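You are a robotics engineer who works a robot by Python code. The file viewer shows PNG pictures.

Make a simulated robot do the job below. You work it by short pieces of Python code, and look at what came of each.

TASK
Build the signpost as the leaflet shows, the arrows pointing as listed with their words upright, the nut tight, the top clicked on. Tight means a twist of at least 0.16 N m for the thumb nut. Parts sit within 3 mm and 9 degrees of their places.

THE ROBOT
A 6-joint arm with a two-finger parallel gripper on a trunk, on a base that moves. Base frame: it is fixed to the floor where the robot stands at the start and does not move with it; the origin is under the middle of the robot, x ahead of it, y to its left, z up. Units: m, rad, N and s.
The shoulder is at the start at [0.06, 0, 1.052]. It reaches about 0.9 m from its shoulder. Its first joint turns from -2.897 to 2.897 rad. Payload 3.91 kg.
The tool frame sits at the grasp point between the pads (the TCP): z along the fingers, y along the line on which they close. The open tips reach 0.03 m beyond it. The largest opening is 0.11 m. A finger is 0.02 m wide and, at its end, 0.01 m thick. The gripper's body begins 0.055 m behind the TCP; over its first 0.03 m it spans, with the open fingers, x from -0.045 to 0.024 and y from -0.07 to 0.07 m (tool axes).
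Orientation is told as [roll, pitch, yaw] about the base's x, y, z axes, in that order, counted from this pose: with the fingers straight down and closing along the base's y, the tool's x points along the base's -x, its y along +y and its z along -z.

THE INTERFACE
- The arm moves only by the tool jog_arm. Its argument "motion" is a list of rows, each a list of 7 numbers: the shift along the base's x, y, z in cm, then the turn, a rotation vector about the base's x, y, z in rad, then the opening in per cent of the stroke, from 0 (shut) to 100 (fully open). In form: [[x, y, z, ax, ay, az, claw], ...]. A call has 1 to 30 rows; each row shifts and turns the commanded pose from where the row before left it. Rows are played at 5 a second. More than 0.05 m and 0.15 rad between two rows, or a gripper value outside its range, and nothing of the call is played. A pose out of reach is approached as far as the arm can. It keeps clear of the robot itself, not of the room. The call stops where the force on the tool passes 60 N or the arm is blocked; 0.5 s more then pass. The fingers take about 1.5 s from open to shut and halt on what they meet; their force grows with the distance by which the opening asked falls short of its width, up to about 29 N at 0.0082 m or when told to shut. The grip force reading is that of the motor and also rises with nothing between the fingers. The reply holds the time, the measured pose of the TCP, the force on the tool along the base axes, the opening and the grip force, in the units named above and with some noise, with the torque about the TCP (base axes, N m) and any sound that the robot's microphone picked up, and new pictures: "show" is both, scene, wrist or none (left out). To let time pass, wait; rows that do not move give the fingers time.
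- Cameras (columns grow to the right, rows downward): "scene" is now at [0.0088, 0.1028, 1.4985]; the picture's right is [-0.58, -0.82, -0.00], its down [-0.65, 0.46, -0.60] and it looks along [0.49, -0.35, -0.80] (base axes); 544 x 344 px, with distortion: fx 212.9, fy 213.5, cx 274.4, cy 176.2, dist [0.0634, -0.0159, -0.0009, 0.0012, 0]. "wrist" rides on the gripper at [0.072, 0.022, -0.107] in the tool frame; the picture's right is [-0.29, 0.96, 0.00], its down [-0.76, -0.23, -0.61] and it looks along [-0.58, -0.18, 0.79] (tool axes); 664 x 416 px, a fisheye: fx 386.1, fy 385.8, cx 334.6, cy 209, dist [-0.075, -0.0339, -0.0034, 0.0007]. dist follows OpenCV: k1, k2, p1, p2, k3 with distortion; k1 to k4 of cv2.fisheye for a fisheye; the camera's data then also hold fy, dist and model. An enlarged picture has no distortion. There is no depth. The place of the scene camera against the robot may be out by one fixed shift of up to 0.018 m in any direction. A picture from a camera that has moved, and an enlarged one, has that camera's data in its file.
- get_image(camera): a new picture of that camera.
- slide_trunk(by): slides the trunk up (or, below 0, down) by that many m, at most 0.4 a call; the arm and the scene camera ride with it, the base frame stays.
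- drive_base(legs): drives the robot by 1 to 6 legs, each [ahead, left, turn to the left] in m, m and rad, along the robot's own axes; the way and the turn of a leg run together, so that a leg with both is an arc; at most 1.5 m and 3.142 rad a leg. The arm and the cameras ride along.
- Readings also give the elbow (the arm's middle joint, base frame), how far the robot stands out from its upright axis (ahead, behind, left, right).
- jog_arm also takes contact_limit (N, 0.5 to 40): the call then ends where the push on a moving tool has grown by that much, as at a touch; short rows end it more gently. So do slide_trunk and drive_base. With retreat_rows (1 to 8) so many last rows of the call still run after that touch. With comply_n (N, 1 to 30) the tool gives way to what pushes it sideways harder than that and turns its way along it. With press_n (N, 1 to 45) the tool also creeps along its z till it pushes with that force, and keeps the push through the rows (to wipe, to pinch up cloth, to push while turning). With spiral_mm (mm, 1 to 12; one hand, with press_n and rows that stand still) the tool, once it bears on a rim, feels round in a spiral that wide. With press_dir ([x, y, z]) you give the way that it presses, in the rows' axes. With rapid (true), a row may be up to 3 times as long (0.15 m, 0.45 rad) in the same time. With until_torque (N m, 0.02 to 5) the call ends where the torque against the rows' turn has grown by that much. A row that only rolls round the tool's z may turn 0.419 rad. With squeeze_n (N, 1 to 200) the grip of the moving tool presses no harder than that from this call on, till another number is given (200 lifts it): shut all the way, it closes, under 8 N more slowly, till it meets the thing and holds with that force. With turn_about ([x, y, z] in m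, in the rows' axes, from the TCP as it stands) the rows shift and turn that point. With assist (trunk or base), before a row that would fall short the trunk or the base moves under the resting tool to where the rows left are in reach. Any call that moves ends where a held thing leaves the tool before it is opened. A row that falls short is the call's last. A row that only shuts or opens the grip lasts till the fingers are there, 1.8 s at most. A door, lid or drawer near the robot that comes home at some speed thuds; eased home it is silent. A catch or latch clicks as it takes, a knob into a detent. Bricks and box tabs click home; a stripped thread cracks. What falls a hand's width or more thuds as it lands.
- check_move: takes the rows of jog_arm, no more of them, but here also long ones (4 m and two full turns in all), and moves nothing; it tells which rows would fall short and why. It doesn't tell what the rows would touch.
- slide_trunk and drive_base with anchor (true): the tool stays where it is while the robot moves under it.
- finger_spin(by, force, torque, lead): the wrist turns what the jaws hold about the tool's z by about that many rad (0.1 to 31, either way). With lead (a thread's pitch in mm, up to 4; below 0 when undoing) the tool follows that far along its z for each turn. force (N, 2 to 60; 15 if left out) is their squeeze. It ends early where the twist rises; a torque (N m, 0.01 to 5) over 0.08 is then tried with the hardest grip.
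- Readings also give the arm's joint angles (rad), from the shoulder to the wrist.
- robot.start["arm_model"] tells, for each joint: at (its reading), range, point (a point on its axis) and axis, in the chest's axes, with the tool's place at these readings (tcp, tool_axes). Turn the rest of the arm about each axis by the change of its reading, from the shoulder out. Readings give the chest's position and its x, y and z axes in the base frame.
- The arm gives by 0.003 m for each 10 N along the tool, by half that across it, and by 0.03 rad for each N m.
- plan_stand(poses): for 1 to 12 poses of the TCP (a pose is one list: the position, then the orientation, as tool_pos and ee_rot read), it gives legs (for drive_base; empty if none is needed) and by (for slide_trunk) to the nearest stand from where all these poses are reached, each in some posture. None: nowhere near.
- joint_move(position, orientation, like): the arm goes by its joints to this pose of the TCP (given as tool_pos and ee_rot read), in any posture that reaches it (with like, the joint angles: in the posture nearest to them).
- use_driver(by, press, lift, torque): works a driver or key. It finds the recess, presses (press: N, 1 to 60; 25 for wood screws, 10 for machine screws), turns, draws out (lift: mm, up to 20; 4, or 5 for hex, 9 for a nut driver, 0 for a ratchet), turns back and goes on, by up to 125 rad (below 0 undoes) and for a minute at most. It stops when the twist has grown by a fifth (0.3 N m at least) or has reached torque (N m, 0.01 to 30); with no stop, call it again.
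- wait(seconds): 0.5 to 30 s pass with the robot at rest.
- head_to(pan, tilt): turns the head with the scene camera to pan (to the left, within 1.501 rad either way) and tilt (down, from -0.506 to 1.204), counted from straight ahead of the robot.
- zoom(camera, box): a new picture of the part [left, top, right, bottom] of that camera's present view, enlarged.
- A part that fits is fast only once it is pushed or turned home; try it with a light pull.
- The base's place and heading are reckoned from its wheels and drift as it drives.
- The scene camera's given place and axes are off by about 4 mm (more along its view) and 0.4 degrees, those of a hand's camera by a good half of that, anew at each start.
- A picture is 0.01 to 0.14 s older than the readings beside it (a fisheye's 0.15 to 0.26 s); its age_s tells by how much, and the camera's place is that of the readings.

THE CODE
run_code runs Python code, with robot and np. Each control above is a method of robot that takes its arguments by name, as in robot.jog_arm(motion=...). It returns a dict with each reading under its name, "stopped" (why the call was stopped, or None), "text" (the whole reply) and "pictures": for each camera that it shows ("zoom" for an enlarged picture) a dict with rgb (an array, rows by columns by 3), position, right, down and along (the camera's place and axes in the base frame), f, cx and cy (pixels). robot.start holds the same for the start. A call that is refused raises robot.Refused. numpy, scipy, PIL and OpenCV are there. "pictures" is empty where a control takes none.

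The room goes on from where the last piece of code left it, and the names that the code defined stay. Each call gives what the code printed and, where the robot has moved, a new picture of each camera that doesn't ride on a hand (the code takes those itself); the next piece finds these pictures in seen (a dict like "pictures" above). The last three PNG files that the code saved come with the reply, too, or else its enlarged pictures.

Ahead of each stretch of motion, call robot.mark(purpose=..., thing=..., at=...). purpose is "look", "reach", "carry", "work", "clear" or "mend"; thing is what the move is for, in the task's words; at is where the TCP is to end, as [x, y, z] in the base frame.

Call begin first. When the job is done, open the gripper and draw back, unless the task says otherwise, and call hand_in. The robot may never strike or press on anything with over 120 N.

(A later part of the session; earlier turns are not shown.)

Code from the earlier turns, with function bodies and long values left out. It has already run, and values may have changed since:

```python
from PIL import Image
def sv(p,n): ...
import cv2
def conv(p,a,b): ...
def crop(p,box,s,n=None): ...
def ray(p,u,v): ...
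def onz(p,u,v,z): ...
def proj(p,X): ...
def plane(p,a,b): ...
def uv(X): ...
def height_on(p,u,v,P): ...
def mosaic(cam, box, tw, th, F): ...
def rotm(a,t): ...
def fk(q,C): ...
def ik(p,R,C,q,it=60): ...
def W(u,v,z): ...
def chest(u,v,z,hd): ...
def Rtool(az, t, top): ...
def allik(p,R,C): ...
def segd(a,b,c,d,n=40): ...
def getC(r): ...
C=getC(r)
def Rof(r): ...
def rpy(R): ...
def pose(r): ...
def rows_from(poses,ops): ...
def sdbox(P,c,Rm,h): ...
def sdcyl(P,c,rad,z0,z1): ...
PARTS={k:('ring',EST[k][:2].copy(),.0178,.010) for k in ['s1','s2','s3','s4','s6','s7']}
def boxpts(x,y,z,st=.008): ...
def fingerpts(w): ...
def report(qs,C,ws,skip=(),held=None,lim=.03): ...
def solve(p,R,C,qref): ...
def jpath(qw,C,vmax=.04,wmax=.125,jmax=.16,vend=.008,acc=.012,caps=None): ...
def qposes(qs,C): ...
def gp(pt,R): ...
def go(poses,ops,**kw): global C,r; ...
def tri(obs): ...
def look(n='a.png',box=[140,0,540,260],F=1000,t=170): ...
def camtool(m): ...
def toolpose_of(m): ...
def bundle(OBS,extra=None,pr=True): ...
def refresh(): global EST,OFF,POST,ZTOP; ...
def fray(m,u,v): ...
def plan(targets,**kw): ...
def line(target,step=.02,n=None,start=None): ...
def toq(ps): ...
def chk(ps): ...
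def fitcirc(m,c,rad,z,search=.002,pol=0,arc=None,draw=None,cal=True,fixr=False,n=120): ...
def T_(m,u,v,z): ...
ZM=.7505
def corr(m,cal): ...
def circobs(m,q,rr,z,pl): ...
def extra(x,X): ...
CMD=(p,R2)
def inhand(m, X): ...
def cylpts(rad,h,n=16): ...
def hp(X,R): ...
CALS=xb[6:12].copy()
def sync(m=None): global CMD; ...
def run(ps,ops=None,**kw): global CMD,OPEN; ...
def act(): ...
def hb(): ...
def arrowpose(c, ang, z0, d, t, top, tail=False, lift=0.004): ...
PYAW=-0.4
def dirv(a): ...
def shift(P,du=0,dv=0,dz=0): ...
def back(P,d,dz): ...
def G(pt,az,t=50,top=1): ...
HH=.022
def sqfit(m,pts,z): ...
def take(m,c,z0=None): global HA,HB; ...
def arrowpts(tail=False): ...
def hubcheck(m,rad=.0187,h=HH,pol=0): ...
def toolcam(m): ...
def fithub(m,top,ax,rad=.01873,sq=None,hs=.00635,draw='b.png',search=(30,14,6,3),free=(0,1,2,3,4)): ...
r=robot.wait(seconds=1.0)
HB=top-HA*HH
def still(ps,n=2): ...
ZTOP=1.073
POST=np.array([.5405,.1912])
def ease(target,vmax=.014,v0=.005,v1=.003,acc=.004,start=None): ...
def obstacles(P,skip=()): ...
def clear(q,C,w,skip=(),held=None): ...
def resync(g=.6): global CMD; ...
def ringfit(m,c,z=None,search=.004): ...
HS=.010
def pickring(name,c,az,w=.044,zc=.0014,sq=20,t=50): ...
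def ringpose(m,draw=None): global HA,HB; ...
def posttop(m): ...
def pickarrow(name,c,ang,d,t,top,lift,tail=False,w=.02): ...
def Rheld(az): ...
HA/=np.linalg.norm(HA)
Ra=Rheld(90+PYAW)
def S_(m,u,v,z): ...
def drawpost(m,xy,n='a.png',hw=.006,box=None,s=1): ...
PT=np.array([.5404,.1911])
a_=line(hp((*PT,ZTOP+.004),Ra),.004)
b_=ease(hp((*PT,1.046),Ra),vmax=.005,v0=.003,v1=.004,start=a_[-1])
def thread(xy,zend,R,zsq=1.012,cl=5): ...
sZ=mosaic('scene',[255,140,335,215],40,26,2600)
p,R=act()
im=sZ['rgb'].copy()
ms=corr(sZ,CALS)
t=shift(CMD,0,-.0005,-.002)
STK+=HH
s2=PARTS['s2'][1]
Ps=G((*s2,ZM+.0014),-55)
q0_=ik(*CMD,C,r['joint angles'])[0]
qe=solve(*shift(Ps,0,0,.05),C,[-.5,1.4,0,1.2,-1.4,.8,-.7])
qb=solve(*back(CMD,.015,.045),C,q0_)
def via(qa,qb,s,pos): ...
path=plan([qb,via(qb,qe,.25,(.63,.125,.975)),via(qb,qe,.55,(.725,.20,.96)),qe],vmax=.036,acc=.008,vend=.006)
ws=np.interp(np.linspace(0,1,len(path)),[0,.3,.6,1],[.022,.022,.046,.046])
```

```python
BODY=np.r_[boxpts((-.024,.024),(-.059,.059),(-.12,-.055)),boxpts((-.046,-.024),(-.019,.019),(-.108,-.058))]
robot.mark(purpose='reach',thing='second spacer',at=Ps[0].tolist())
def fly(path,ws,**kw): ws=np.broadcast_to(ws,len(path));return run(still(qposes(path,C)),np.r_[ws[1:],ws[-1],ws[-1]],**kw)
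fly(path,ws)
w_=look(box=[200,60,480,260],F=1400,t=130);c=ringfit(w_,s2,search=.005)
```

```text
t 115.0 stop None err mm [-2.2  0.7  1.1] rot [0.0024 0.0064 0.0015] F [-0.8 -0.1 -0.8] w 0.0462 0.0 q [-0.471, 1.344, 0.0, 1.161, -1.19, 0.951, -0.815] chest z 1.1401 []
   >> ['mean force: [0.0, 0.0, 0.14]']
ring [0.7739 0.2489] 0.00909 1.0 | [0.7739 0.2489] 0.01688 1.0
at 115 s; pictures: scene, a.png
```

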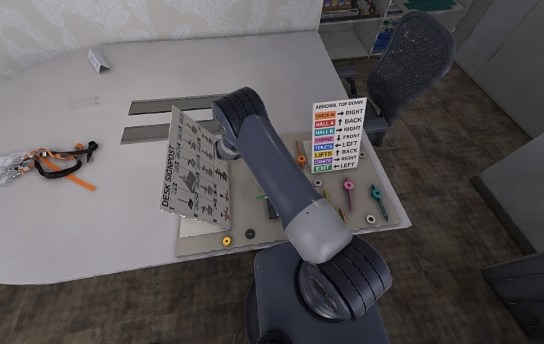

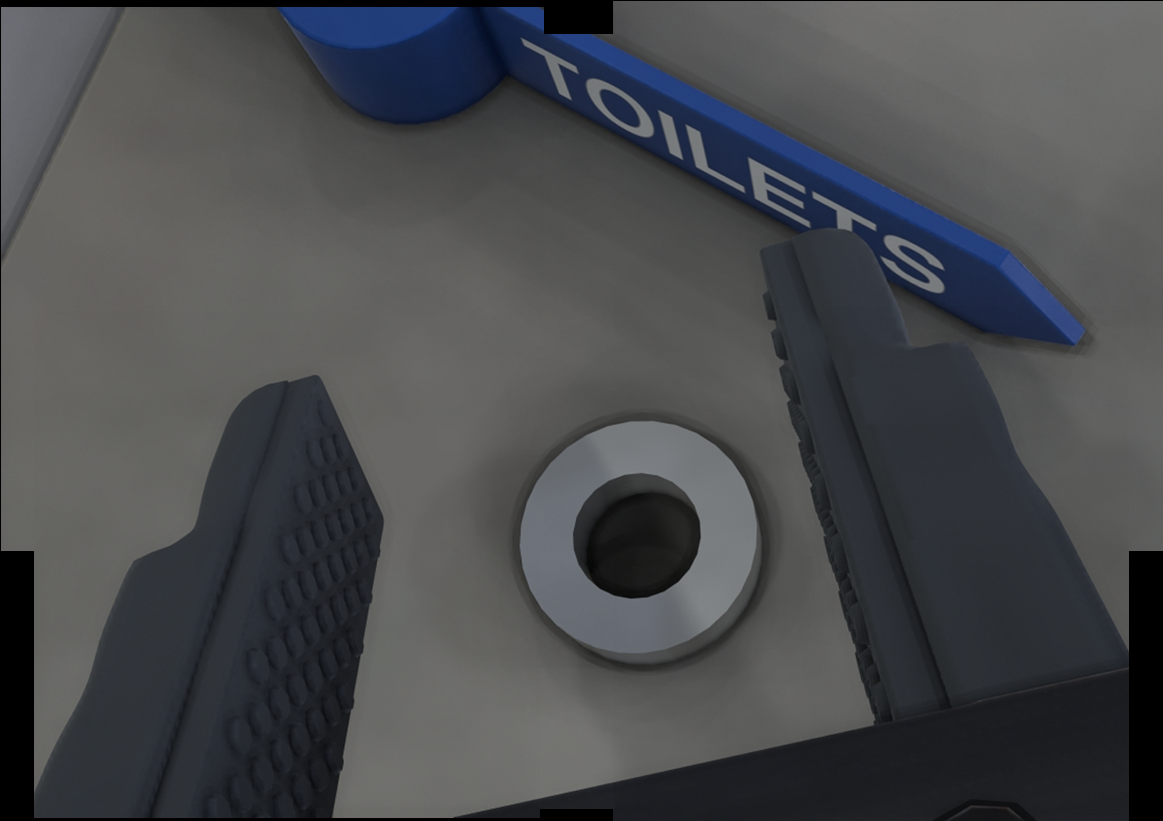

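```python
def pickring(name,m,c,az,w=.044,zc=.0014,sq=20,t=50):
    c1,r1,_=fitcirc(m,c,.0167,ZM+HS,search=.0015,pol=-1);h=m['position'][2]-ZM-HS;dz=h*(1-.01668/r1);print('height offset mm %.1f'%(dz*1000))
    dz=float(np.clip(dz*.7,-.001,.003));c=fitcirc(m,c,.009,ZM+HS+dz,search=.002,pol=1)[0]
    P=G((*(np.array(c)+dirv(az)*.0005),ZM+zc+dz),az,t)
    resync(.5)
    ps=ease(shift(P,0,0,.012),vmax=.014,v0=.008,v1=.005);ps+=line(P,.003,start=ps[-1])[1:]
    report(toq(ps),C,w,skip=(name,'mat'),lim=.02)
    run(ps,w,contact_limit=3)
    tgt=CMD
    if r['stopped']:
        if abs(CMD[0][2]-P[0][2])>.003: return None
        tgt=shift(CMD,0,0,.001)
    run([CMD,tgt,tgt,tgt],[w,0,0],squeeze_n=sq)
    m=look(box=[230,90,450,250],F=1600,t=110)
    c1,r1,_=fitcirc(m,ringfit(m,c,search=.003),.0167,ZM+HS,search=.0015,pol=-1);dz=(m['position'][2]-ZM-HS)*(1-.01668/r1);print('dz',round(dz*1000,1))
    cc=fitcirc(m,c1,.009,ZM+HS+dz,search=.002,pol=1)[0];take(m,cc,ZM+dz);del PARTS[name];return m
w2=pickring('s2',w_,c,-55)
```

```text
height offset mm 2.3
rows 9 q6 min 0.94 q5 -1.22..-1.19 q7 -0.81..-0.77 | 
t 117.8 stop None err mm [-0.2 -0.2 -2.7] rot [-0.0009  0.0025 -0.    ] F [-0.2 -0.1  0.5] w 0.0435 0.0 q [-0.466, 1.47, 0.0, 1.072, -1.222, 0.939, -0.77] chest z 1.1401 []
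t 119.0 stop None err mm [ 0.  -0.2 -2.4] rot [ 0.0019 -0.0034 -0.0014] F [-0.3  0.5  0.3] w 0.0327 18.6 q [-0.466, 1.468, 0.0, 1.075, -1.229, 0.935, -0.757] chest z 1.1401 []
   >> ['mean force: [-0.05, -0.2, -0.27]']
ring [0.7748 0.2487] 0.00905 1.0 | [0.7748 0.2487] 0.01678 0.82
dz 0.8
in hand [-0.0112  0.0004  0.0304] [ 0.7674 -0.0044 -0.6412]
at 119 s; pictures: scene, a.png
```

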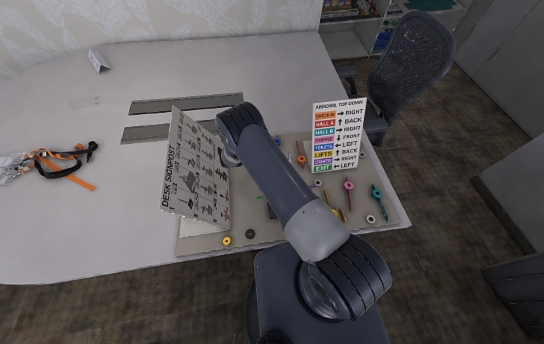

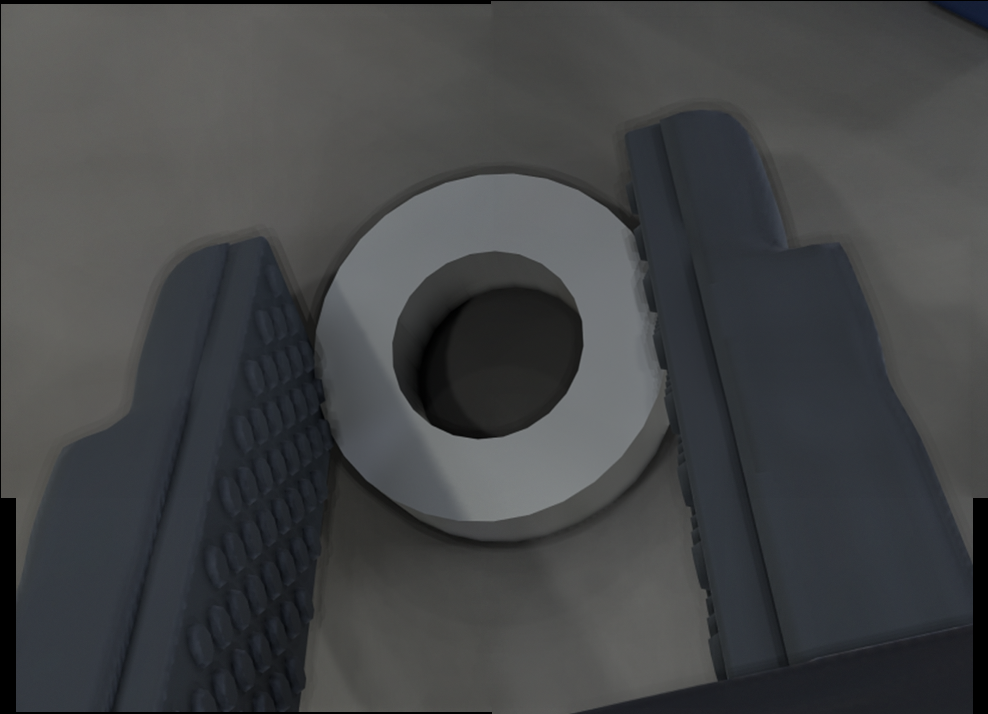

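```python
HA=np.array([HA[0],0,HA[2]]);HA/=np.linalg.norm(HA)
Ra=Rheld(-60);PT=np.array([.5406,.191])
path=plan([shift(CMD,-.003,0,.05),hp((.73,.245,.93),Rheld(-56)),hp((.625,.22,1.075),Rheld(-58)),hp((*(PT+[.018,.006]),ZTOP+.02),Rheld(-60)),hp((*PT,ZTOP+.008),Ra)],vmax=.036,acc=.008,vend=.005)
report(path,C,.033,held=cylpts(.0167,.01))
robot.mark(purpose='carry',thing='second spacer onto the post',at=hp((*PT,STK),Ra)[0].tolist())
fly(path,0.0);hb()
def ringcheck():
    m=look('b.png',box=[230,90,450,250],F=1600,t=110);c,a=ringpose(m)
    p,R=toolpose_of(m);off=uv(p+R@HB)[:2]-PT;print('off',off.round(4))
    return np.linalg.norm(c-HB-HA*HS)<.001 and a@HA>np.cos(np.radians(3)) and np.linalg.norm(off)<.0035
if ringcheck():
    resync(.5);ok=thread(PT,STK+.002,Ra,zsq=1.022);w_=look(box=[230,90,450,250],F=1600,t=110)
```

```text
rows 17 q6 min 0.94 q5 -1.22..-0.96 q7 -0.99..-0.77 | held-mat 2@0, finger-mat 3@0, held-post 11@17, finger-post 12@17, finger-blue 24@0, body-ball 25@0
t 123.7 stop None err mm [-0.5 -1.4  0.2] rot [-0.0028 -0.0016 -0.0017] F [ 0.2 -0.6 -0.4] w 0.0327 18.5 q [-0.644, 0.323, 0.0, 2.007, -0.963, 1.189, -0.888] chest z 1.1394 []
   >> ['mean force: [0.07, -0.06, -0.3]']
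held bottom [0.5408 0.1909 1.081 ] tilt [0.0002 0.004 ] cmd [0.5406 0.191  1.081 ]
shift mm [ 0.1 -0.  -0.2] pitch deg -0.5 roll -0.1 inl 0.98
off [ 0.0002 -0.0001]
t 126.8 stop None err mm [ 0.1 -0.7 -0.3] rot [ 0.0069 -0.0005  0.0019] F [-0.8 -0.8 -0.4] w 0.0327 18.8 q [-0.637, 0.487, 0.0, 2.047, -1.047, 1.068, -0.698] chest z 1.1394 []
t 130.0 stop None err mm [ 0.4 -0.  -1.4] rot [ 0.0034 -0.0003 -0.0004] F [ 1.1 -0.2  0.2] w 0.0327 19.2 q [-0.639, 1.033, 0.0, 1.981, -1.354, 0.89, -0.157] chest z 1.1394 []
held bottom [0.5418 0.1911 0.854 ] tilt [-0.0011 -0.0041] cmd [0.5406 0.191  0.8545]
at 130 s; pictures: scene, b.png, a.png
```

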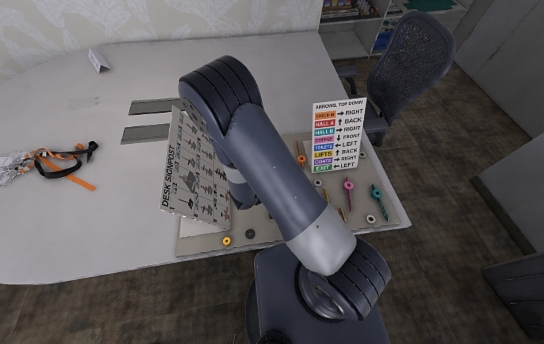

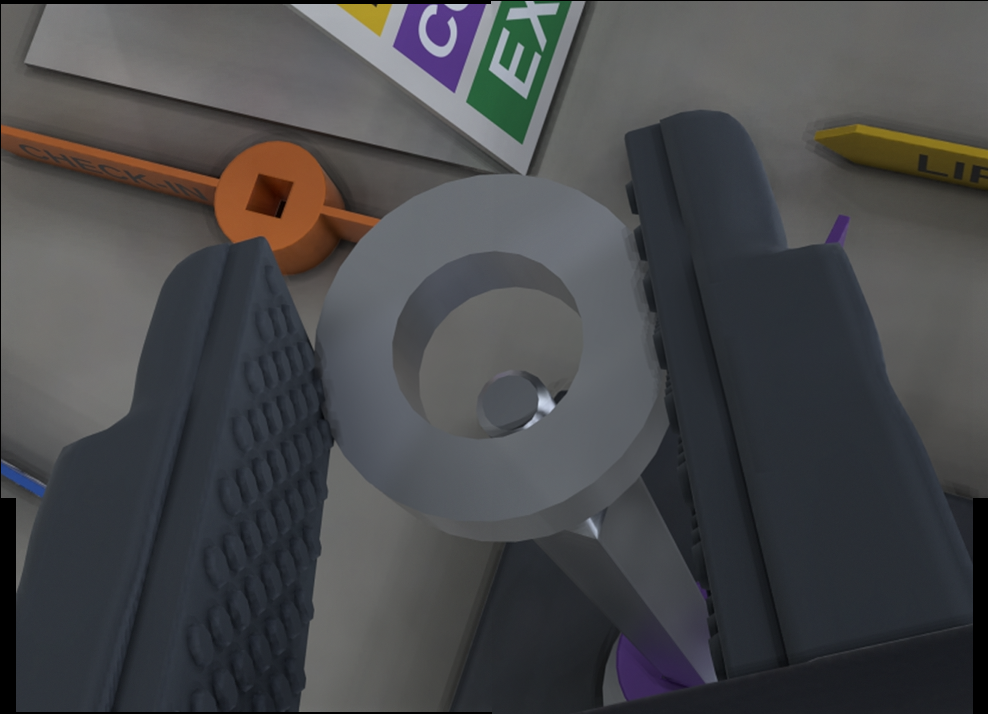

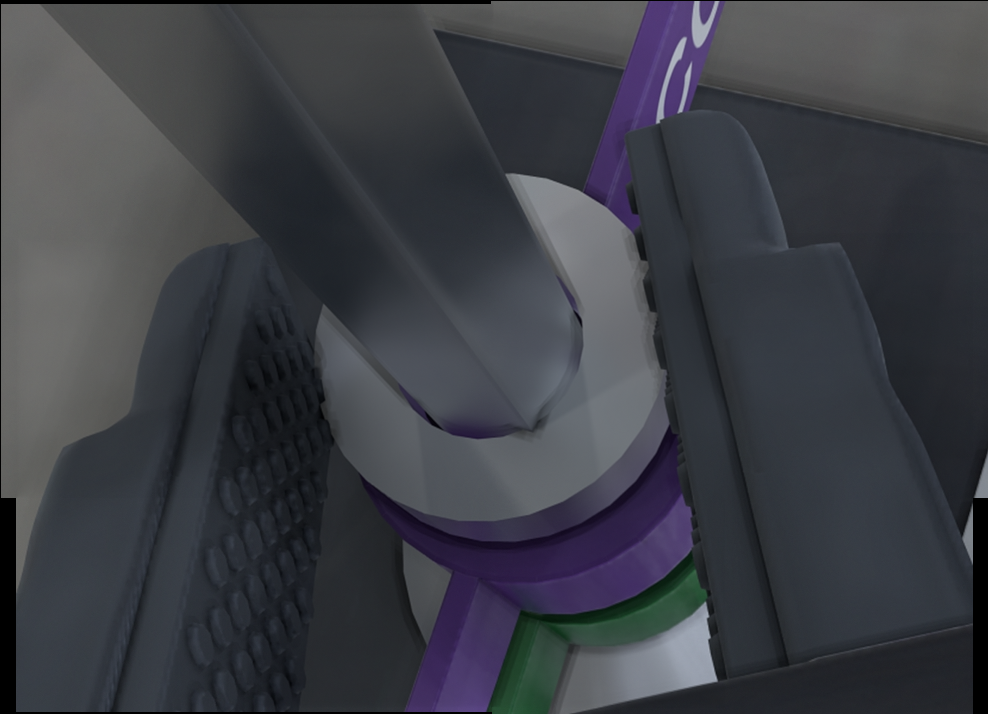

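```python
for z in (.846,.849,.852): print(z,fitcirc(w_,[.5415,.1911],.0187,z,search=.0012,arc=[(100,200)],pol=0))
resync(.6);t=shift(CMD,0,0,-.002)
robot.mark(purpose='clear',thing='second spacer',at=back(CMD,.045,.03)[0].tolist())
run([CMD,t,t],[0,.046])
STK+=HS;PARTS['stack']=('stack',POST,.02,STK);print(STK)
ya=np.degrees(PARTS['yellow'][2]);print(ya,PARTS['yellow'][1])
for t,d in [(38,.04),(42,.04),(34,.045)]:
    P=arrowpose(PARTS['yellow'][1],ya,ZM,d,t,1,lift=.003);q=solve(*P,C,[.3,1.2,0,1.5,0,1.3,0]);print(t,q.round(2));report([q],C,.02,skip=('yellow','mat'),lim=.05)
    for z in (STK,.95,1.09):
        P=arrowpose(POST,0,z,d,t,1,lift=.003);q=solve(*P,C,[0,1,0,1.5,0,1.5,0]);print('   ',q.round(2));report([q],C,.02,skip=('yellow',),lim=.05)
```

```text
0.846 (array([0.54241285, 0.19010671]), np.float64(0.020568046279945632), np.float64(0.7583333333333333))
0.849 (array([0.54156158, 0.19078966]), np.float64(0.020141785358324005), np.float64(0.7833333333333333))
0.852 (array([0.5457732 , 0.18857926]), np.float64(0.023201115420487275), np.float64(0.625))
t 131.1 stop None err mm [ 1.2 -1.  -1.5] rot [ 0.0003  0.0015 -0.0015] F [-0.4 -0.3 -0.2] w 0.0464 0.0 q [-0.637, 1.04, 0.0, 1.977, -1.358, 0.89, -0.154] chest z 1.1394 []
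0.8625
0.4922483175981546 [0.44360709 0.01842884]
38 [ 0.32  1.29  0.    1.48 -0.23  1.02 -0.14]
rows 0 q6 min 1.02 q5 -0.23..-0.23 q7 -0.14..-0.14 | body-purple -1@0, finger-purple 24@0, wrist-purple 32@0, body-s4 42@0, body-pink 47@0
    [-0.07  1.11  0.    1.31  0.04  1.38  0.05]
rows 0 q6 min 1.38 q5 0.04..0.04 q7 0.05..0.05 | finger-stack 16@0, finger-post 18@0, finger-purple 24@0, cam-post 33@0, finger-green 50@0
    [-0.07  0.92  0.    1.34  0.04  1.54  0.05]
rows 0 q6 min 1.54 q5 0.04..0.04 q7 0.05..0.05 | finger-post 18@0
    [-0.07  0.7   0.    1.26  0.05  1.85  0.07]
rows 0 q6 min 1.85 q5 0.05..0.05 q7 0.07..0.07 | finger-post 36@0
42 [ 0.31  1.33  0.    1.42 -0.23  1.11 -0.14]
rows 0 q6 min 1.11 q5 -0.23..-0.23 q7 -0.14..-0.14 | body-purple -1@0, finger-purple 23@0, wrist-purple 34@0, body-s4 35@0, body-pink 43@0, wristj-list 45@0, fore-list 46@0
    [-0.07  1.15  0.    1.25  0.05  1.47  0.04]
rows 0 q6 min 1.47 q5 0.05..0.05 q7 0.04..0.04 | finger-stack 17@0, finger-post 19@0, finger-purple 24@0, cam-post 44@0, finger-green 50@0
    [-0.07  0.97  0.    1.29  0.05  1.62  0.05]
rows 0 q6 min 1.62 q5 0.05..0.05 q7 0.05..0.05 | finger-post 19@0
    [-0.07  0.74  0.    1.21  0.05  1.92  0.07]
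rows 0 q6 min 1.92 q5 0.05..0.05 q7 0.07..0.07 | finger-post 37@0
34 [ 0.33  1.26  0.    1.52 -0.23  0.94 -0.14]
rows 0 q6 min 0.94 q5 -0.23..-0.23 q7 -0.14..-0.14 | body-purple -0@0, finger-purple 23@0, wrist-purple 34@0, body-s4 47@0
    [-0.07  1.07  0.    1.35  0.04  1.31  0.05]
rows 0 q6 min 1.31 q5 0.04..0.04 q7 0.05..0.05 | finger-stack 17@0, finger-post 22@0, finger-purple 26@0, cam-post 26@0
    [-0.07  0.89  0.    1.38  0.04  1.47  0.05]
rows 0 q6 min 1.47 q5 0.04..0.04 q7 0.05..0.05 | finger-post 22@0, cam-post 49@0
    [-0.07  0.66  0.    1.28  0.04  1.79  0.07]
rows 0 q6 min 1.79 q5 0.04..0.04 q7 0.07..0.07 | finger-post 38@0
at 131 s; pictures: scene
```

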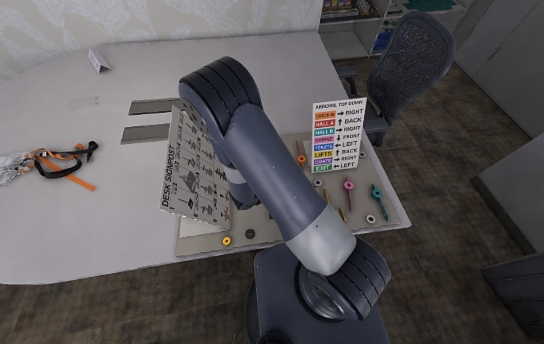

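```python
Py=arrowpose(PARTS['yellow'][1],ya-9,ZM,.04,38,1,lift=.003);qy=solve(*Py,C,[.3,1.2,0,1.5,0,1.3,0])
report(toq([Py]) if False else [solve(*shift(Py,0,0,z),C,qy) for z in (0,.02,.04,.06,.08)],C,.034,skip=('mat',),lim=.05)
q0_=ik(*CMD,C,r['joint angles'])[0];Pe=shift(Py,0,-.012,.07);qe=solve(*Pe,C,qy);qb=solve(*back(CMD,.045,.035),C,q0_);print(qb.round(2),qe.round(2))
path=plan([qb,via(qb,qe,.3,(.59,.255,.975)),via(qb,qe,.55,(.635,.16,.985)),via(qb,qe,.8,(.56,.02,.935)),qe],vmax=.036,acc=.008,vend=.006)
ws=np.interp(np.linspace(0,1,len(path)),[0,.3,.6,1],[.046,.046,.036,.036])
report(path,C,ws,lim=.045);chk(path);print([uv(p).round(3).tolist() for p,_ in qposes(path,C)][::2])
```

```text
rows 4 q6 min 1.05 q5 -0.16..-0.15 q7 -0.12..-0.10 | finger-yellow 6@0, body-purple 8@0, finger-purple 28@1, body-yellow 29@0, body-pink 42@0, body-s4 43@0, finger-pink 47@0, wrist-purple 47@0
[-0.78  0.93  0.    1.99 -1.15  0.95 -0.26] [ 0.4   1.12  0.    1.53 -0.17  1.15 -0.13]
rows 24 q6 min 0.89 q5 -1.36..-0.17 q7 -0.48..-0.13 | finger-stack 1@1, finger-purple 2@0, finger-post 9@2, cam-post 27@0, finger-green 33@0, body-post 34@0, body-purple 39@24
every row is in reach
[[0.534, 0.205, 0.88], [0.527, 0.227, 0.895], [0.508, 0.24, 0.92], [0.536, 0.249, 0.939], [0.572, 0.258, 0.962], [0.602, 0.246, 0.981], [0.626, 0.209, 0.988], [0.634, 0.153, 0.984], [0.613, 0.089, 0.968], [0.575, 0.036, 0.945], [0.537, 0.005, 0.912], [0.507, -0.002, 0.872], [0.494, -0.001, 0.853]]
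at 131 s; pictures: scene
```

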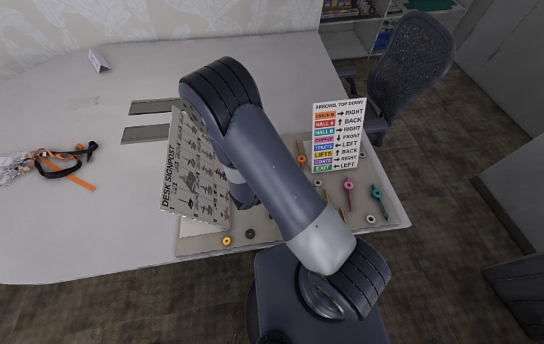

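```python
def away(d=.045,dz=.035):
    q0_=ik(*CMD,C,r['joint angles'])[0];return [solve(*back(CMD,d*s,dz*s),C,q0_) for s in (.5,1)]
aw=away();qb=aw[-1]
path=plan(aw+[via(qb,qe,.3,(.585,.26,.975)),via(qb,qe,.55,(.635,.16,.985)),via(qb,qe,.8,(.56,.02,.935)),qe],vmax=.036,acc=.008,vend=.006)
ws=np.interp(np.linspace(0,1,len(path)),[0,.3,.6,1],[.046,.046,.036,.036])
report(path,C,ws,lim=.03)
robot.mark(purpose='reach',thing='yellow LIFTS arrow',at=Py[0].tolist())
fly(path,ws)
w_=look(box=[180,0,520,260],F=1400,t=130)
s_=mosaic('scene',[255,140,355,230],40,26,2200);sv(s_,'b.png')
```

```text
rows 24 q6 min 0.89 q5 -1.36..-0.17 q7 -0.47..-0.13 | finger-stack 2@0, finger-purple 2@0, finger-post 13@0, cam-post 27@0
t 137.2 stop None err mm [0.  0.  1.1] rot [ 0.0017  0.0005 -0.001 ] F [ 0.3 -0.7 -0.5] w 0.0362 0.0 q [0.401, 1.119, 0.0, 1.525, -0.168, 1.152, -0.131] chest z 1.1393 []
   >> ['mean force: [0.15, 0.0, -0.05]']
at 137 s; pictures: scene, a.png, b.png
```

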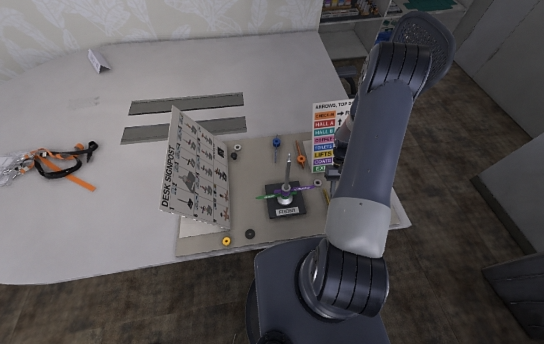

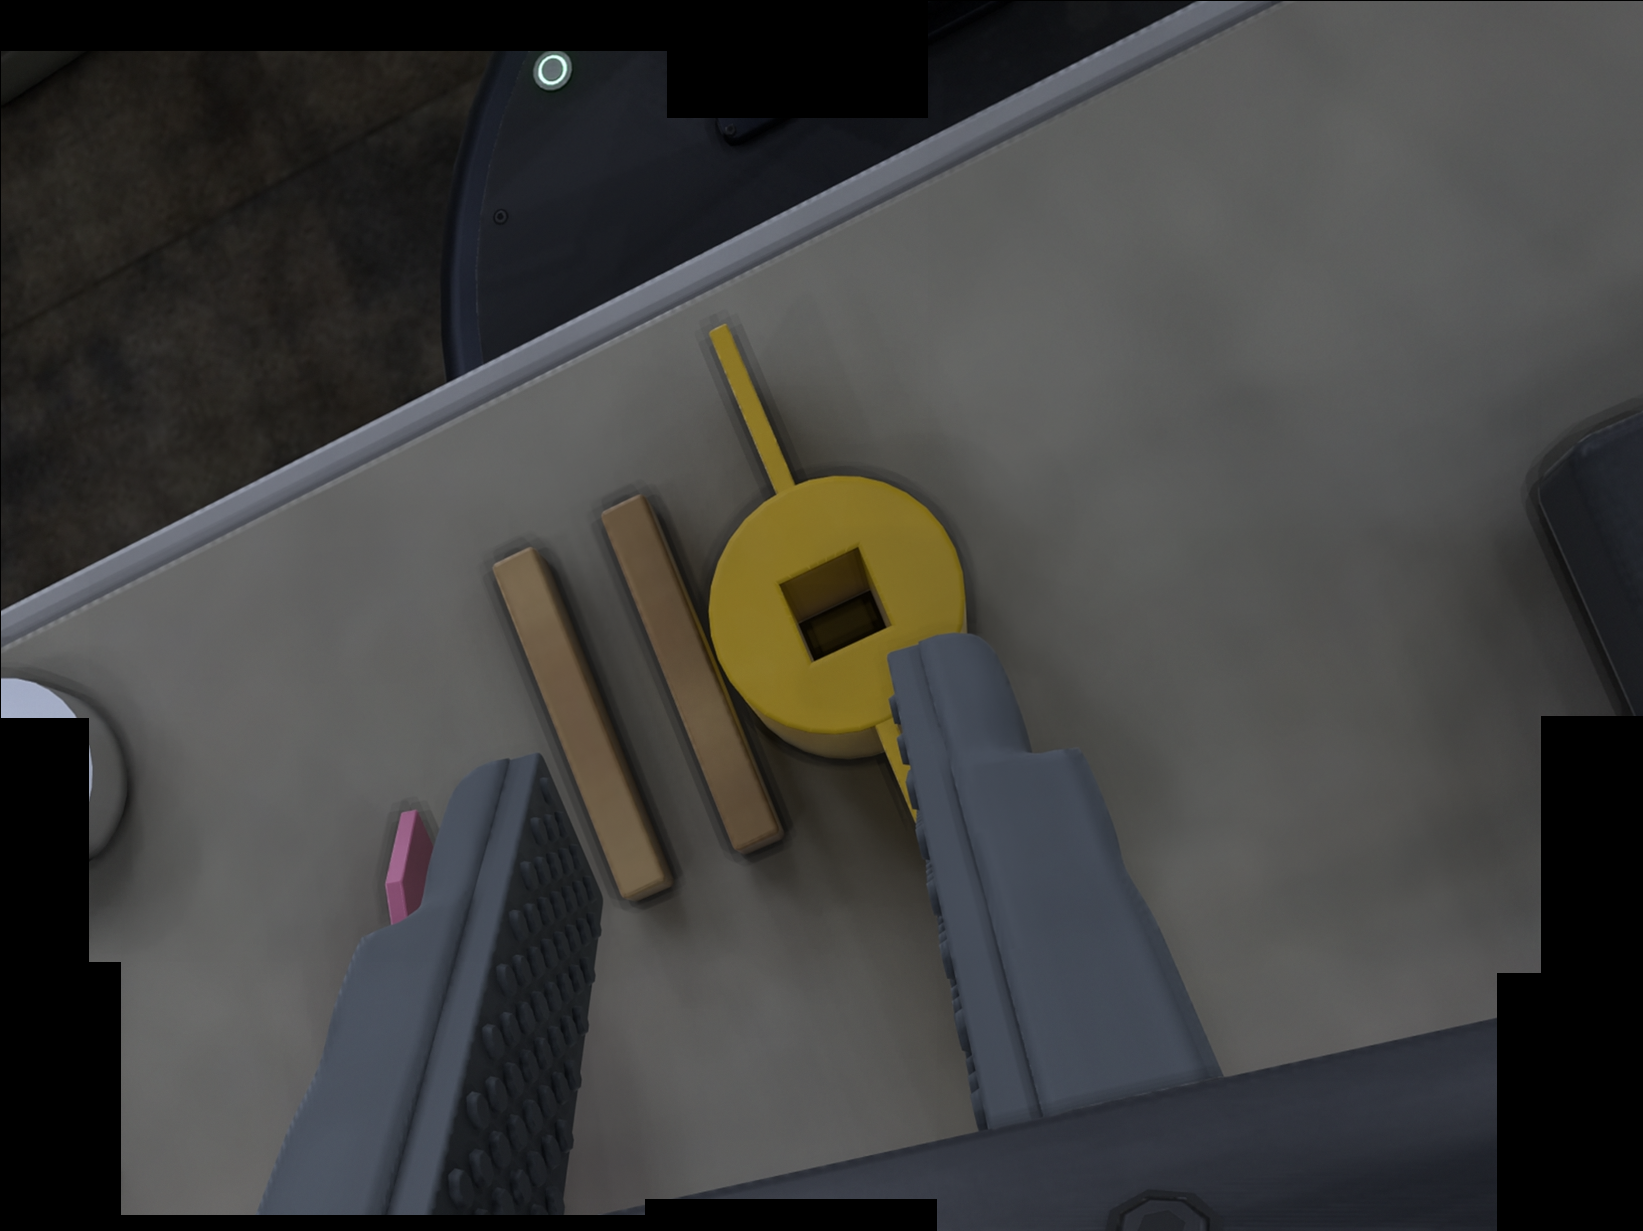

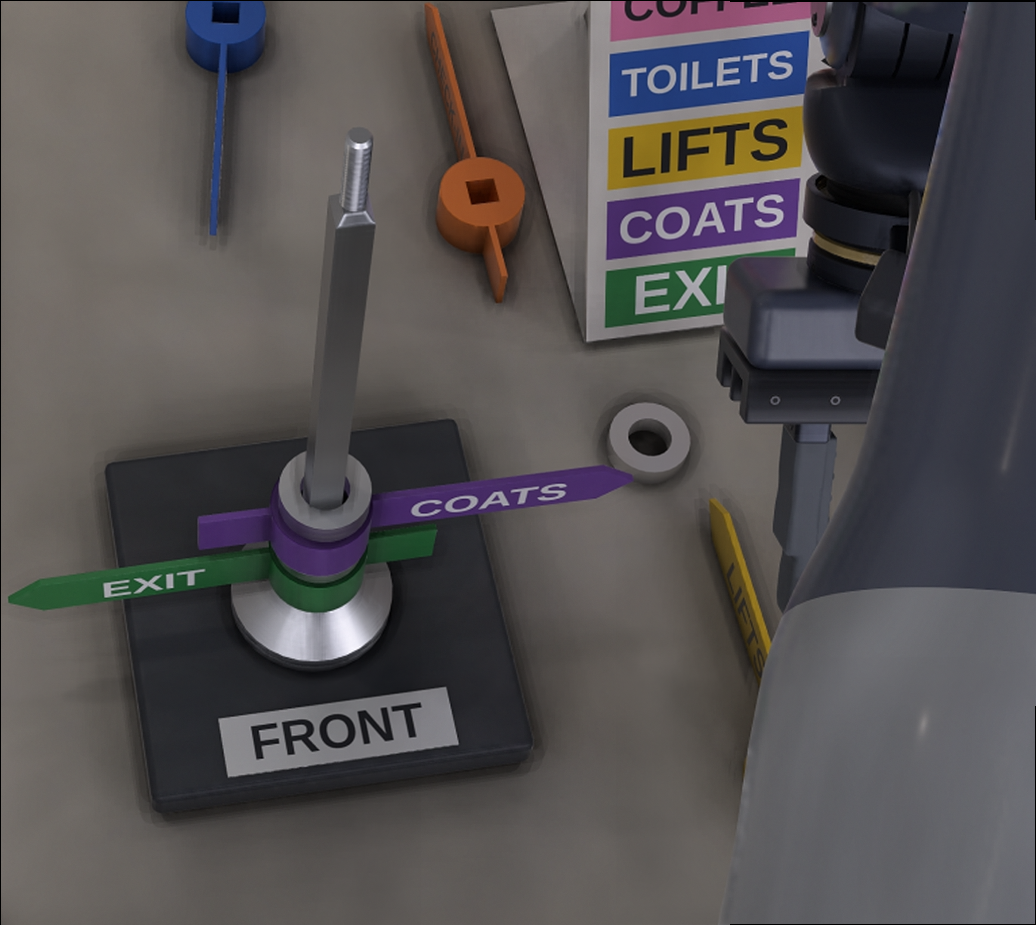

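```python
cg,sd=sqfit(w_,[(779,585),(858,547),(892,626),(813,661)],ZM+HH);c2=fitcirc(w_,cg,.0187,ZM+HH);print(cg,sd,c2)
a,b=T_(w_,718,327,ZM+HH),T_(w_,884,725,ZM+HH);ya=np.degrees(np.arctan2(*(b-a)[[1,0]]));print(a,b,ya,'stick',T_(w_,781,830,ZM+.008))
print('purple tip',S_(s_,634,479,.8415),'green tip',S_(s_,8,599,.8095),'post',S_(s_,359,135,ZTOP))
cy=cg+[0,.0008]
P=arrowpose(cy,-8.5,ZM,.042,38,1,lift=.003);resync(.6)
ps=ease(shift(P,0,-.004,.03),vmax=.014,v0=.008,v1=.007);ps+=ease(P,vmax=.007,v0=.007,v1=.004,start=ps[-1])[1:]
PARTS['yellow']=('arrow',cg,np.radians(ya),None);report(toq(ps),C,.034,skip=('mat',),lim=.02)
run(still(ps,1),.034,contact_limit=4)
if not r['stopped']:
    run([CMD]*5,[.018,0,0,0],squeeze_n=200)
    w3=look(box=[230,20,450,250],F=1600,t=110)
```

```text
[0.44596812 0.01834261] [0.0126 0.0128 0.0128 0.0125] (array([0.44587166, 0.01826882]), np.float64(0.018956540546895967), np.float64(0.8083333333333333))
[0.40014465 0.0181784  0.7725    ] [0.46532956 0.01814106 0.7725    ] -0.032826596131917074 stick [ 0.47117791 -0.00293911  0.7585    ]
purple tip [0.53760728 0.07217634 0.8415    ] green tip [0.53919426 0.31021997 0.8095    ] post [0.54188348 0.19158044 1.073     ]
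rows 9 q6 min 1.06 q5 -0.17..-0.15 q7 -0.13..-0.10 | finger-yellow 7@7, body-purple 7@9
t 140.7 stop None err mm [-1.8 -0.5 -1.8] rot [ 0.0009 -0.0044 -0.0002] F [-0.1  0.6  0.4] w 0.0339 0.1 q [0.374, 1.3, 0.0, 1.445, -0.154, 1.047, -0.099] chest z 1.1393 []
t 142.0 stop None err mm [-1.5 -0.2 -1.7] rot [-0.0003 -0.0022 -0.0029] F [ 0.4 -0.1  1.2] w 0.0021 29.8 q [0.372, 1.3, 0.0, 1.443, -0.154, 1.051, -0.099] chest z 1.1393 []
   >> ['mean force: [0.4, -0.38, 0.41]']
at 142 s; pictures: scene, a.png
```

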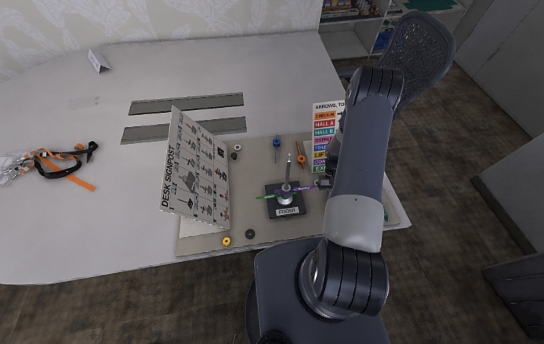

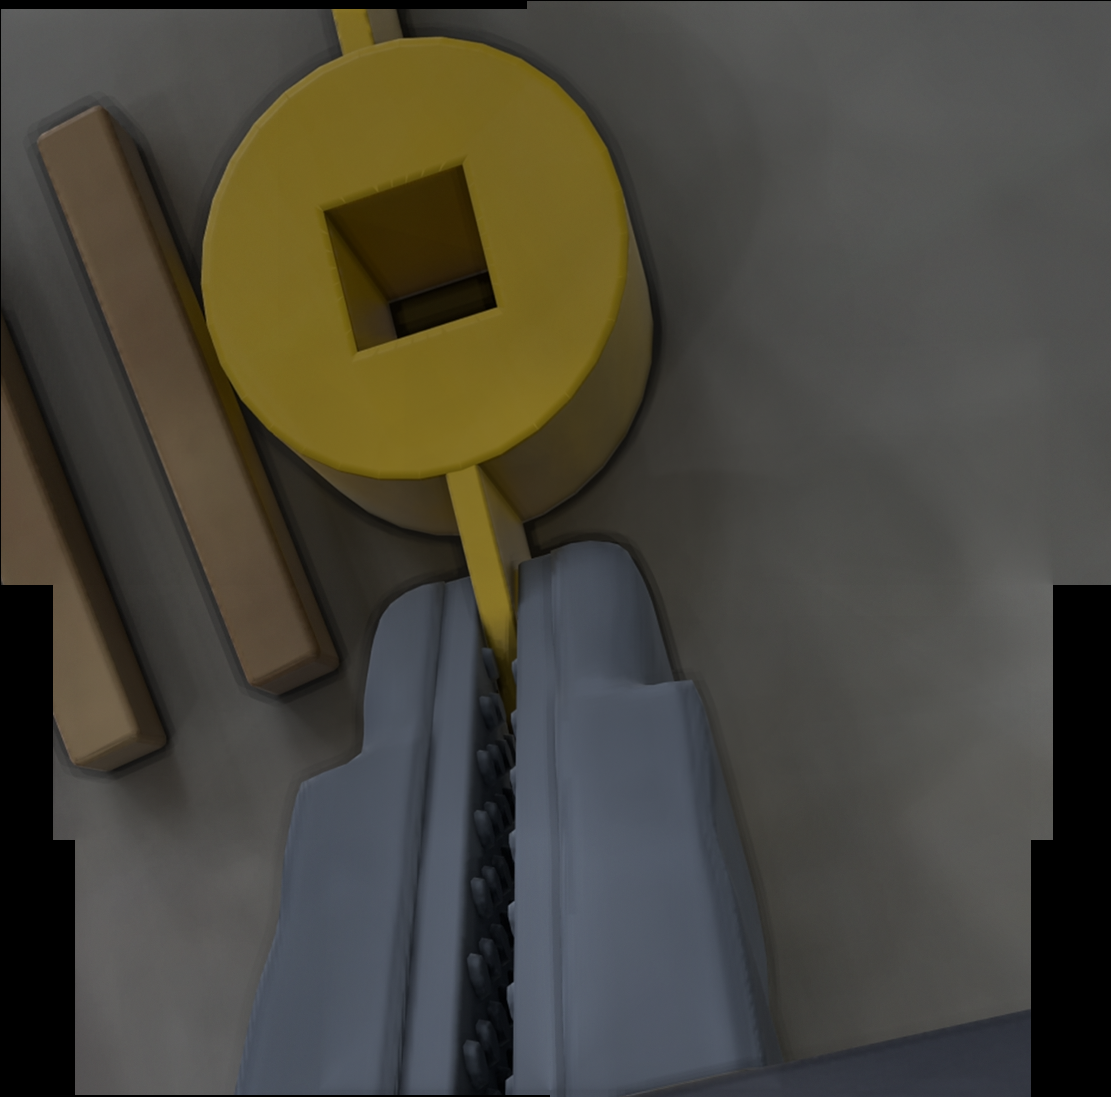

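```python
def takehub(m,sq):
    global HB,HA
    cg,sd=sqfit(m,sq,ZM+HH);take(m,cg);HA=np.array([HA[0],0,HA[2]]);HA/=np.linalg.norm(HA)
    c,a=fithub(m,HB+HA*HH,HA,sq=sq,search=(6,4,3),draw=None);return c,a
c0,a0=takehub(w3,[(325,211),(463,165),(497,307),(357,352)]);del PARTS['yellow']
Ra=Rheld(180+PYAW);PT=np.array([.5406,.191])
path=plan([shift(CMD,0,-.001,.025),shift(CMD,0,-.004,.09),hp((.465,.045,.98),Rheld(174)),hp((.51,.125,1.095),Rheld(177)),hp((*(PT+[-.005,-.015]),ZTOP+.026),Rheld(179)),hp((*PT,ZTOP+.012),Ra)],vmax=.036,acc=.008,vend=.005)
report(path,C,.002,held=arrowpts());chk(path)
robot.mark(purpose='carry',thing='yellow LIFTS arrow onto the post, pointing back',at=hp((*PT,STK),Ra)[0].tolist())
fly(path,0.0);hb()
w_=look(box=[230,20,450,250],F=1600,t=110);c1,a1=fithub(w_,c0,a0,search=(12,6,3),draw=None)
```

```text
in hand [0.0216 0.0001 0.0575] [ 0.6149  0.0029 -0.7885]
shift mm [ 0.3  0.2 -1.2] pitch deg -0.4 roll 0.1 inl 0.97
rows 17 q6 min 1.05 q5 -0.15..0.05 q7 -0.13..0.07 | held-mat 1@0, finger-mat 3@0, body-purple 7@0, held-post 12@17, held-s4 29@0
every row is in reach
t 146.1 stop None err mm [-1.  -0.4 -0.9] rot [-0.0024 -0.0033 -0.0015] F [ 0.   0.4 -0.4] w 0.0021 29.3 q [-0.068, 0.709, 0.0, 1.257, 0.049, 1.833, 0.077] chest z 1.1393 []
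   >> ['mean force: [0.33, 0.14, -0.27]']
held bottom [0.5413 0.1909 1.0831] tilt [-0.002   0.0025] cmd [0.5406 0.191  1.085 ]
shift mm [-0.1 -0.1  0. ] pitch deg 0.4 roll 0.0 inl 0.98
at 146 s; pictures: scene, a.png
```

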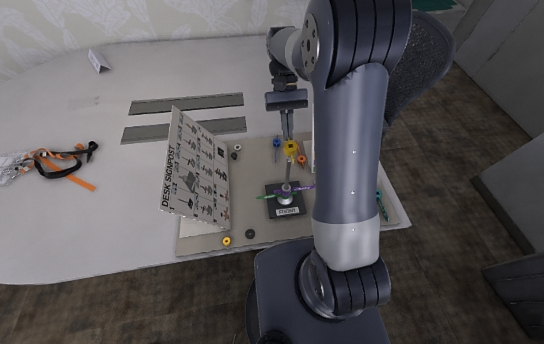

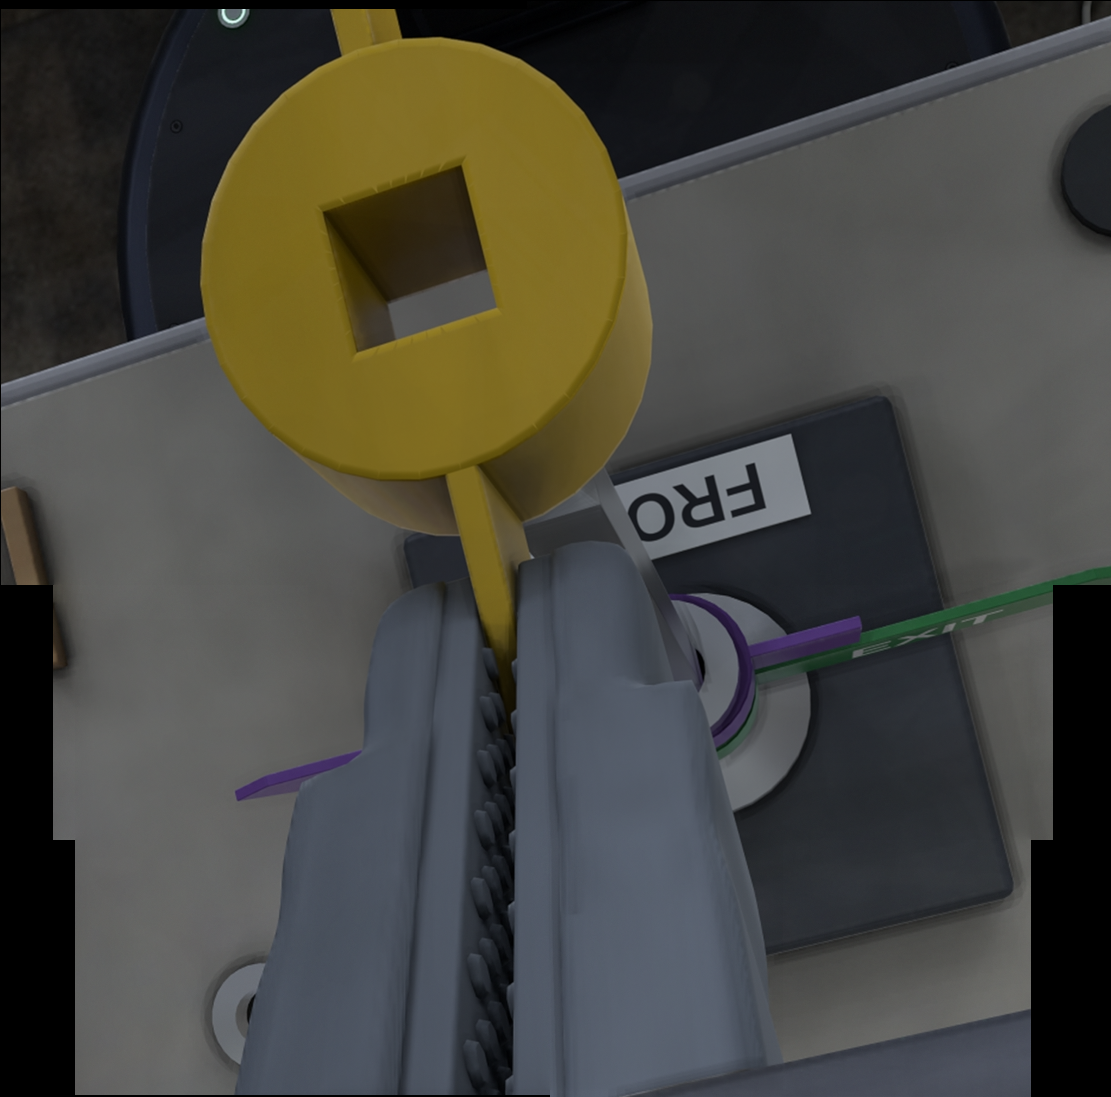

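```python
def tothread(PT,Ra):
    run(still(ease(hp((*PT,ZTOP-HH),Ra),vmax=.005,v0=.004,v1=.004)),0.0,contact_limit=3);hb()
resync(.5);tothread(PT,Ra)
w_=look(box=[230,20,450,250],F=1600,t=110);c1,a1=fithub(w_,c0,a0,search=(12,6,3),draw=None)
p,R=toolpose_of(w_);print('hub top',uv(p+R@c1));pt=fitcirc(w_,uv(p+R@c1),.003,ZTOP,search=.0016,pol=-1);print(pt)
```

```text
t 148.1 stop None err mm [-0.5  0.9  0.5] rot [-0.004  -0.0033 -0.0002] F [-0.7  0.7 -0.2] w 0.0021 28.7 q [-0.07, 0.754, 0.0, 1.288, 0.049, 1.756, 0.073] chest z 1.1393 []
   >> ['mean force: [0.1, -0.22, -0.32]']
held bottom [0.542 0.191 1.05 ] tilt [-0.0028  0.0026] cmd [0.5406 0.191  1.051 ]
shift mm [-0.1 -0.1 -0. ] pitch deg 0.4 roll 0.1 inl 0.98
hub top [0.5424 0.1911 1.0732]
(array([0.54317612, 0.19145635]), np.float64(0.0038514118626662773), np.float64(0.8916666666666667))
at 148 s; pictures: scene, a.png
```

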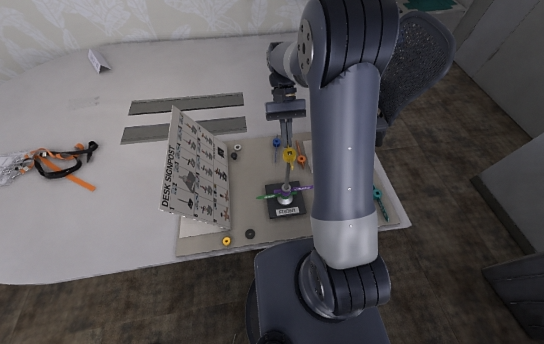

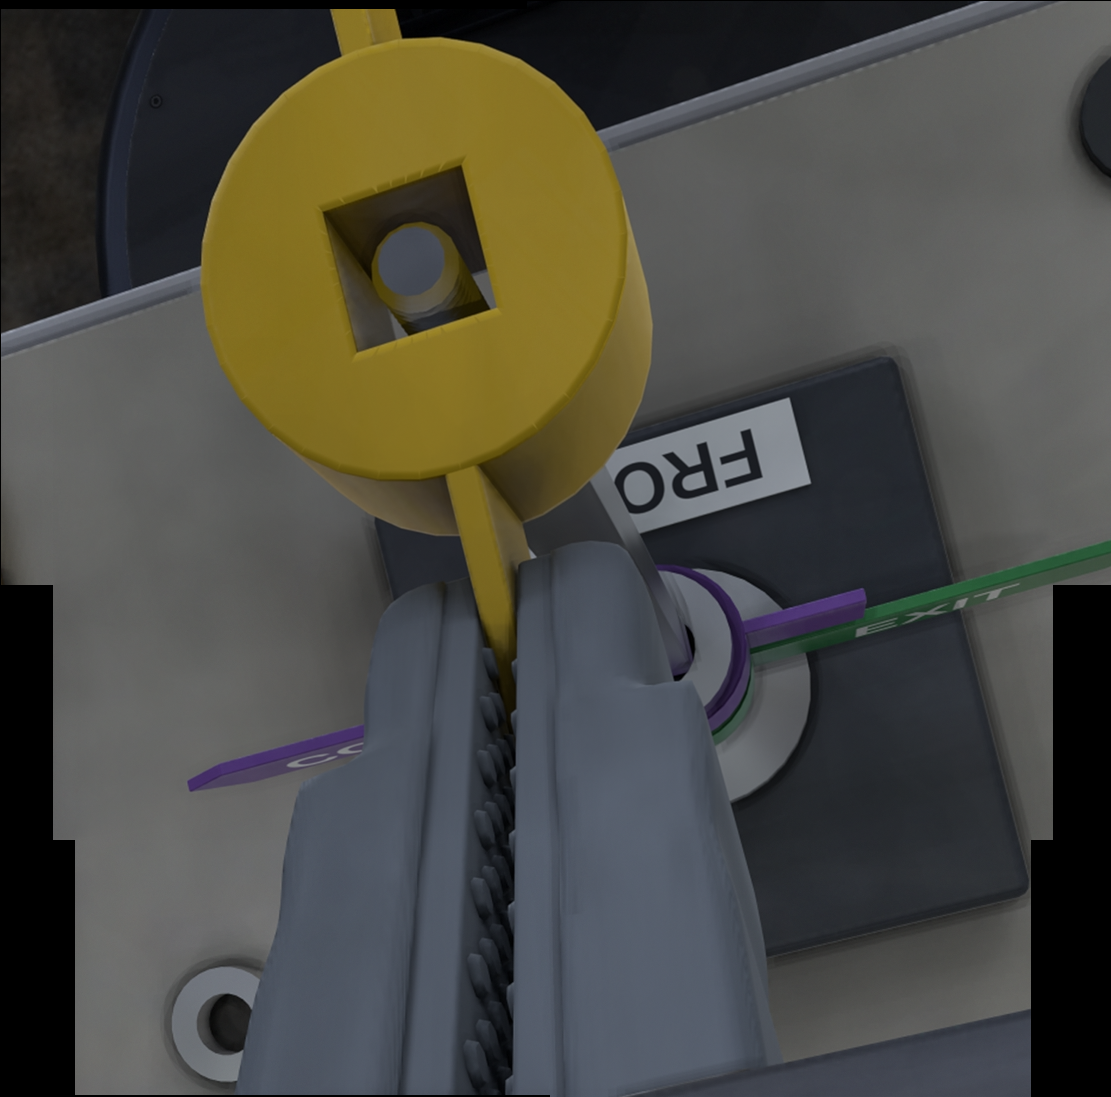

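```python
ok=thread(PT,STK+.001,Ra)
w_=look(box=[230,20,450,250],F=1600,t=110)
s_=mosaic('scene',[255,140,335,220],40,26,2600);sv(s_,'b.png')
```

```text
t 150.7 stop None err mm [-1.4  0.7 -0.6] rot [-0.0024 -0.0033 -0.0015] F [ 0.8 -0.4 -0.3] w 0.0021 29.1 q [-0.068, 0.817, 0.0, 1.318, 0.049, 1.663, 0.068] chest z 1.1399 []
t 153.6 stop None err mm [ 0.   0.3 -1.4] rot [-0.0024 -0.0033 -0.0035] F [0.7 0.9 0.1] w 0.0018 28.9 q [-0.068, 1.108, 0.0, 1.309, 0.051, 1.382, 0.054] chest z 1.1399 []
held bottom [0.542  0.1909 0.8624] tilt [-0.0032  0.0007] cmd [0.5406 0.191  0.8635]
at 154 s; pictures: scene, a.png, b.png
```

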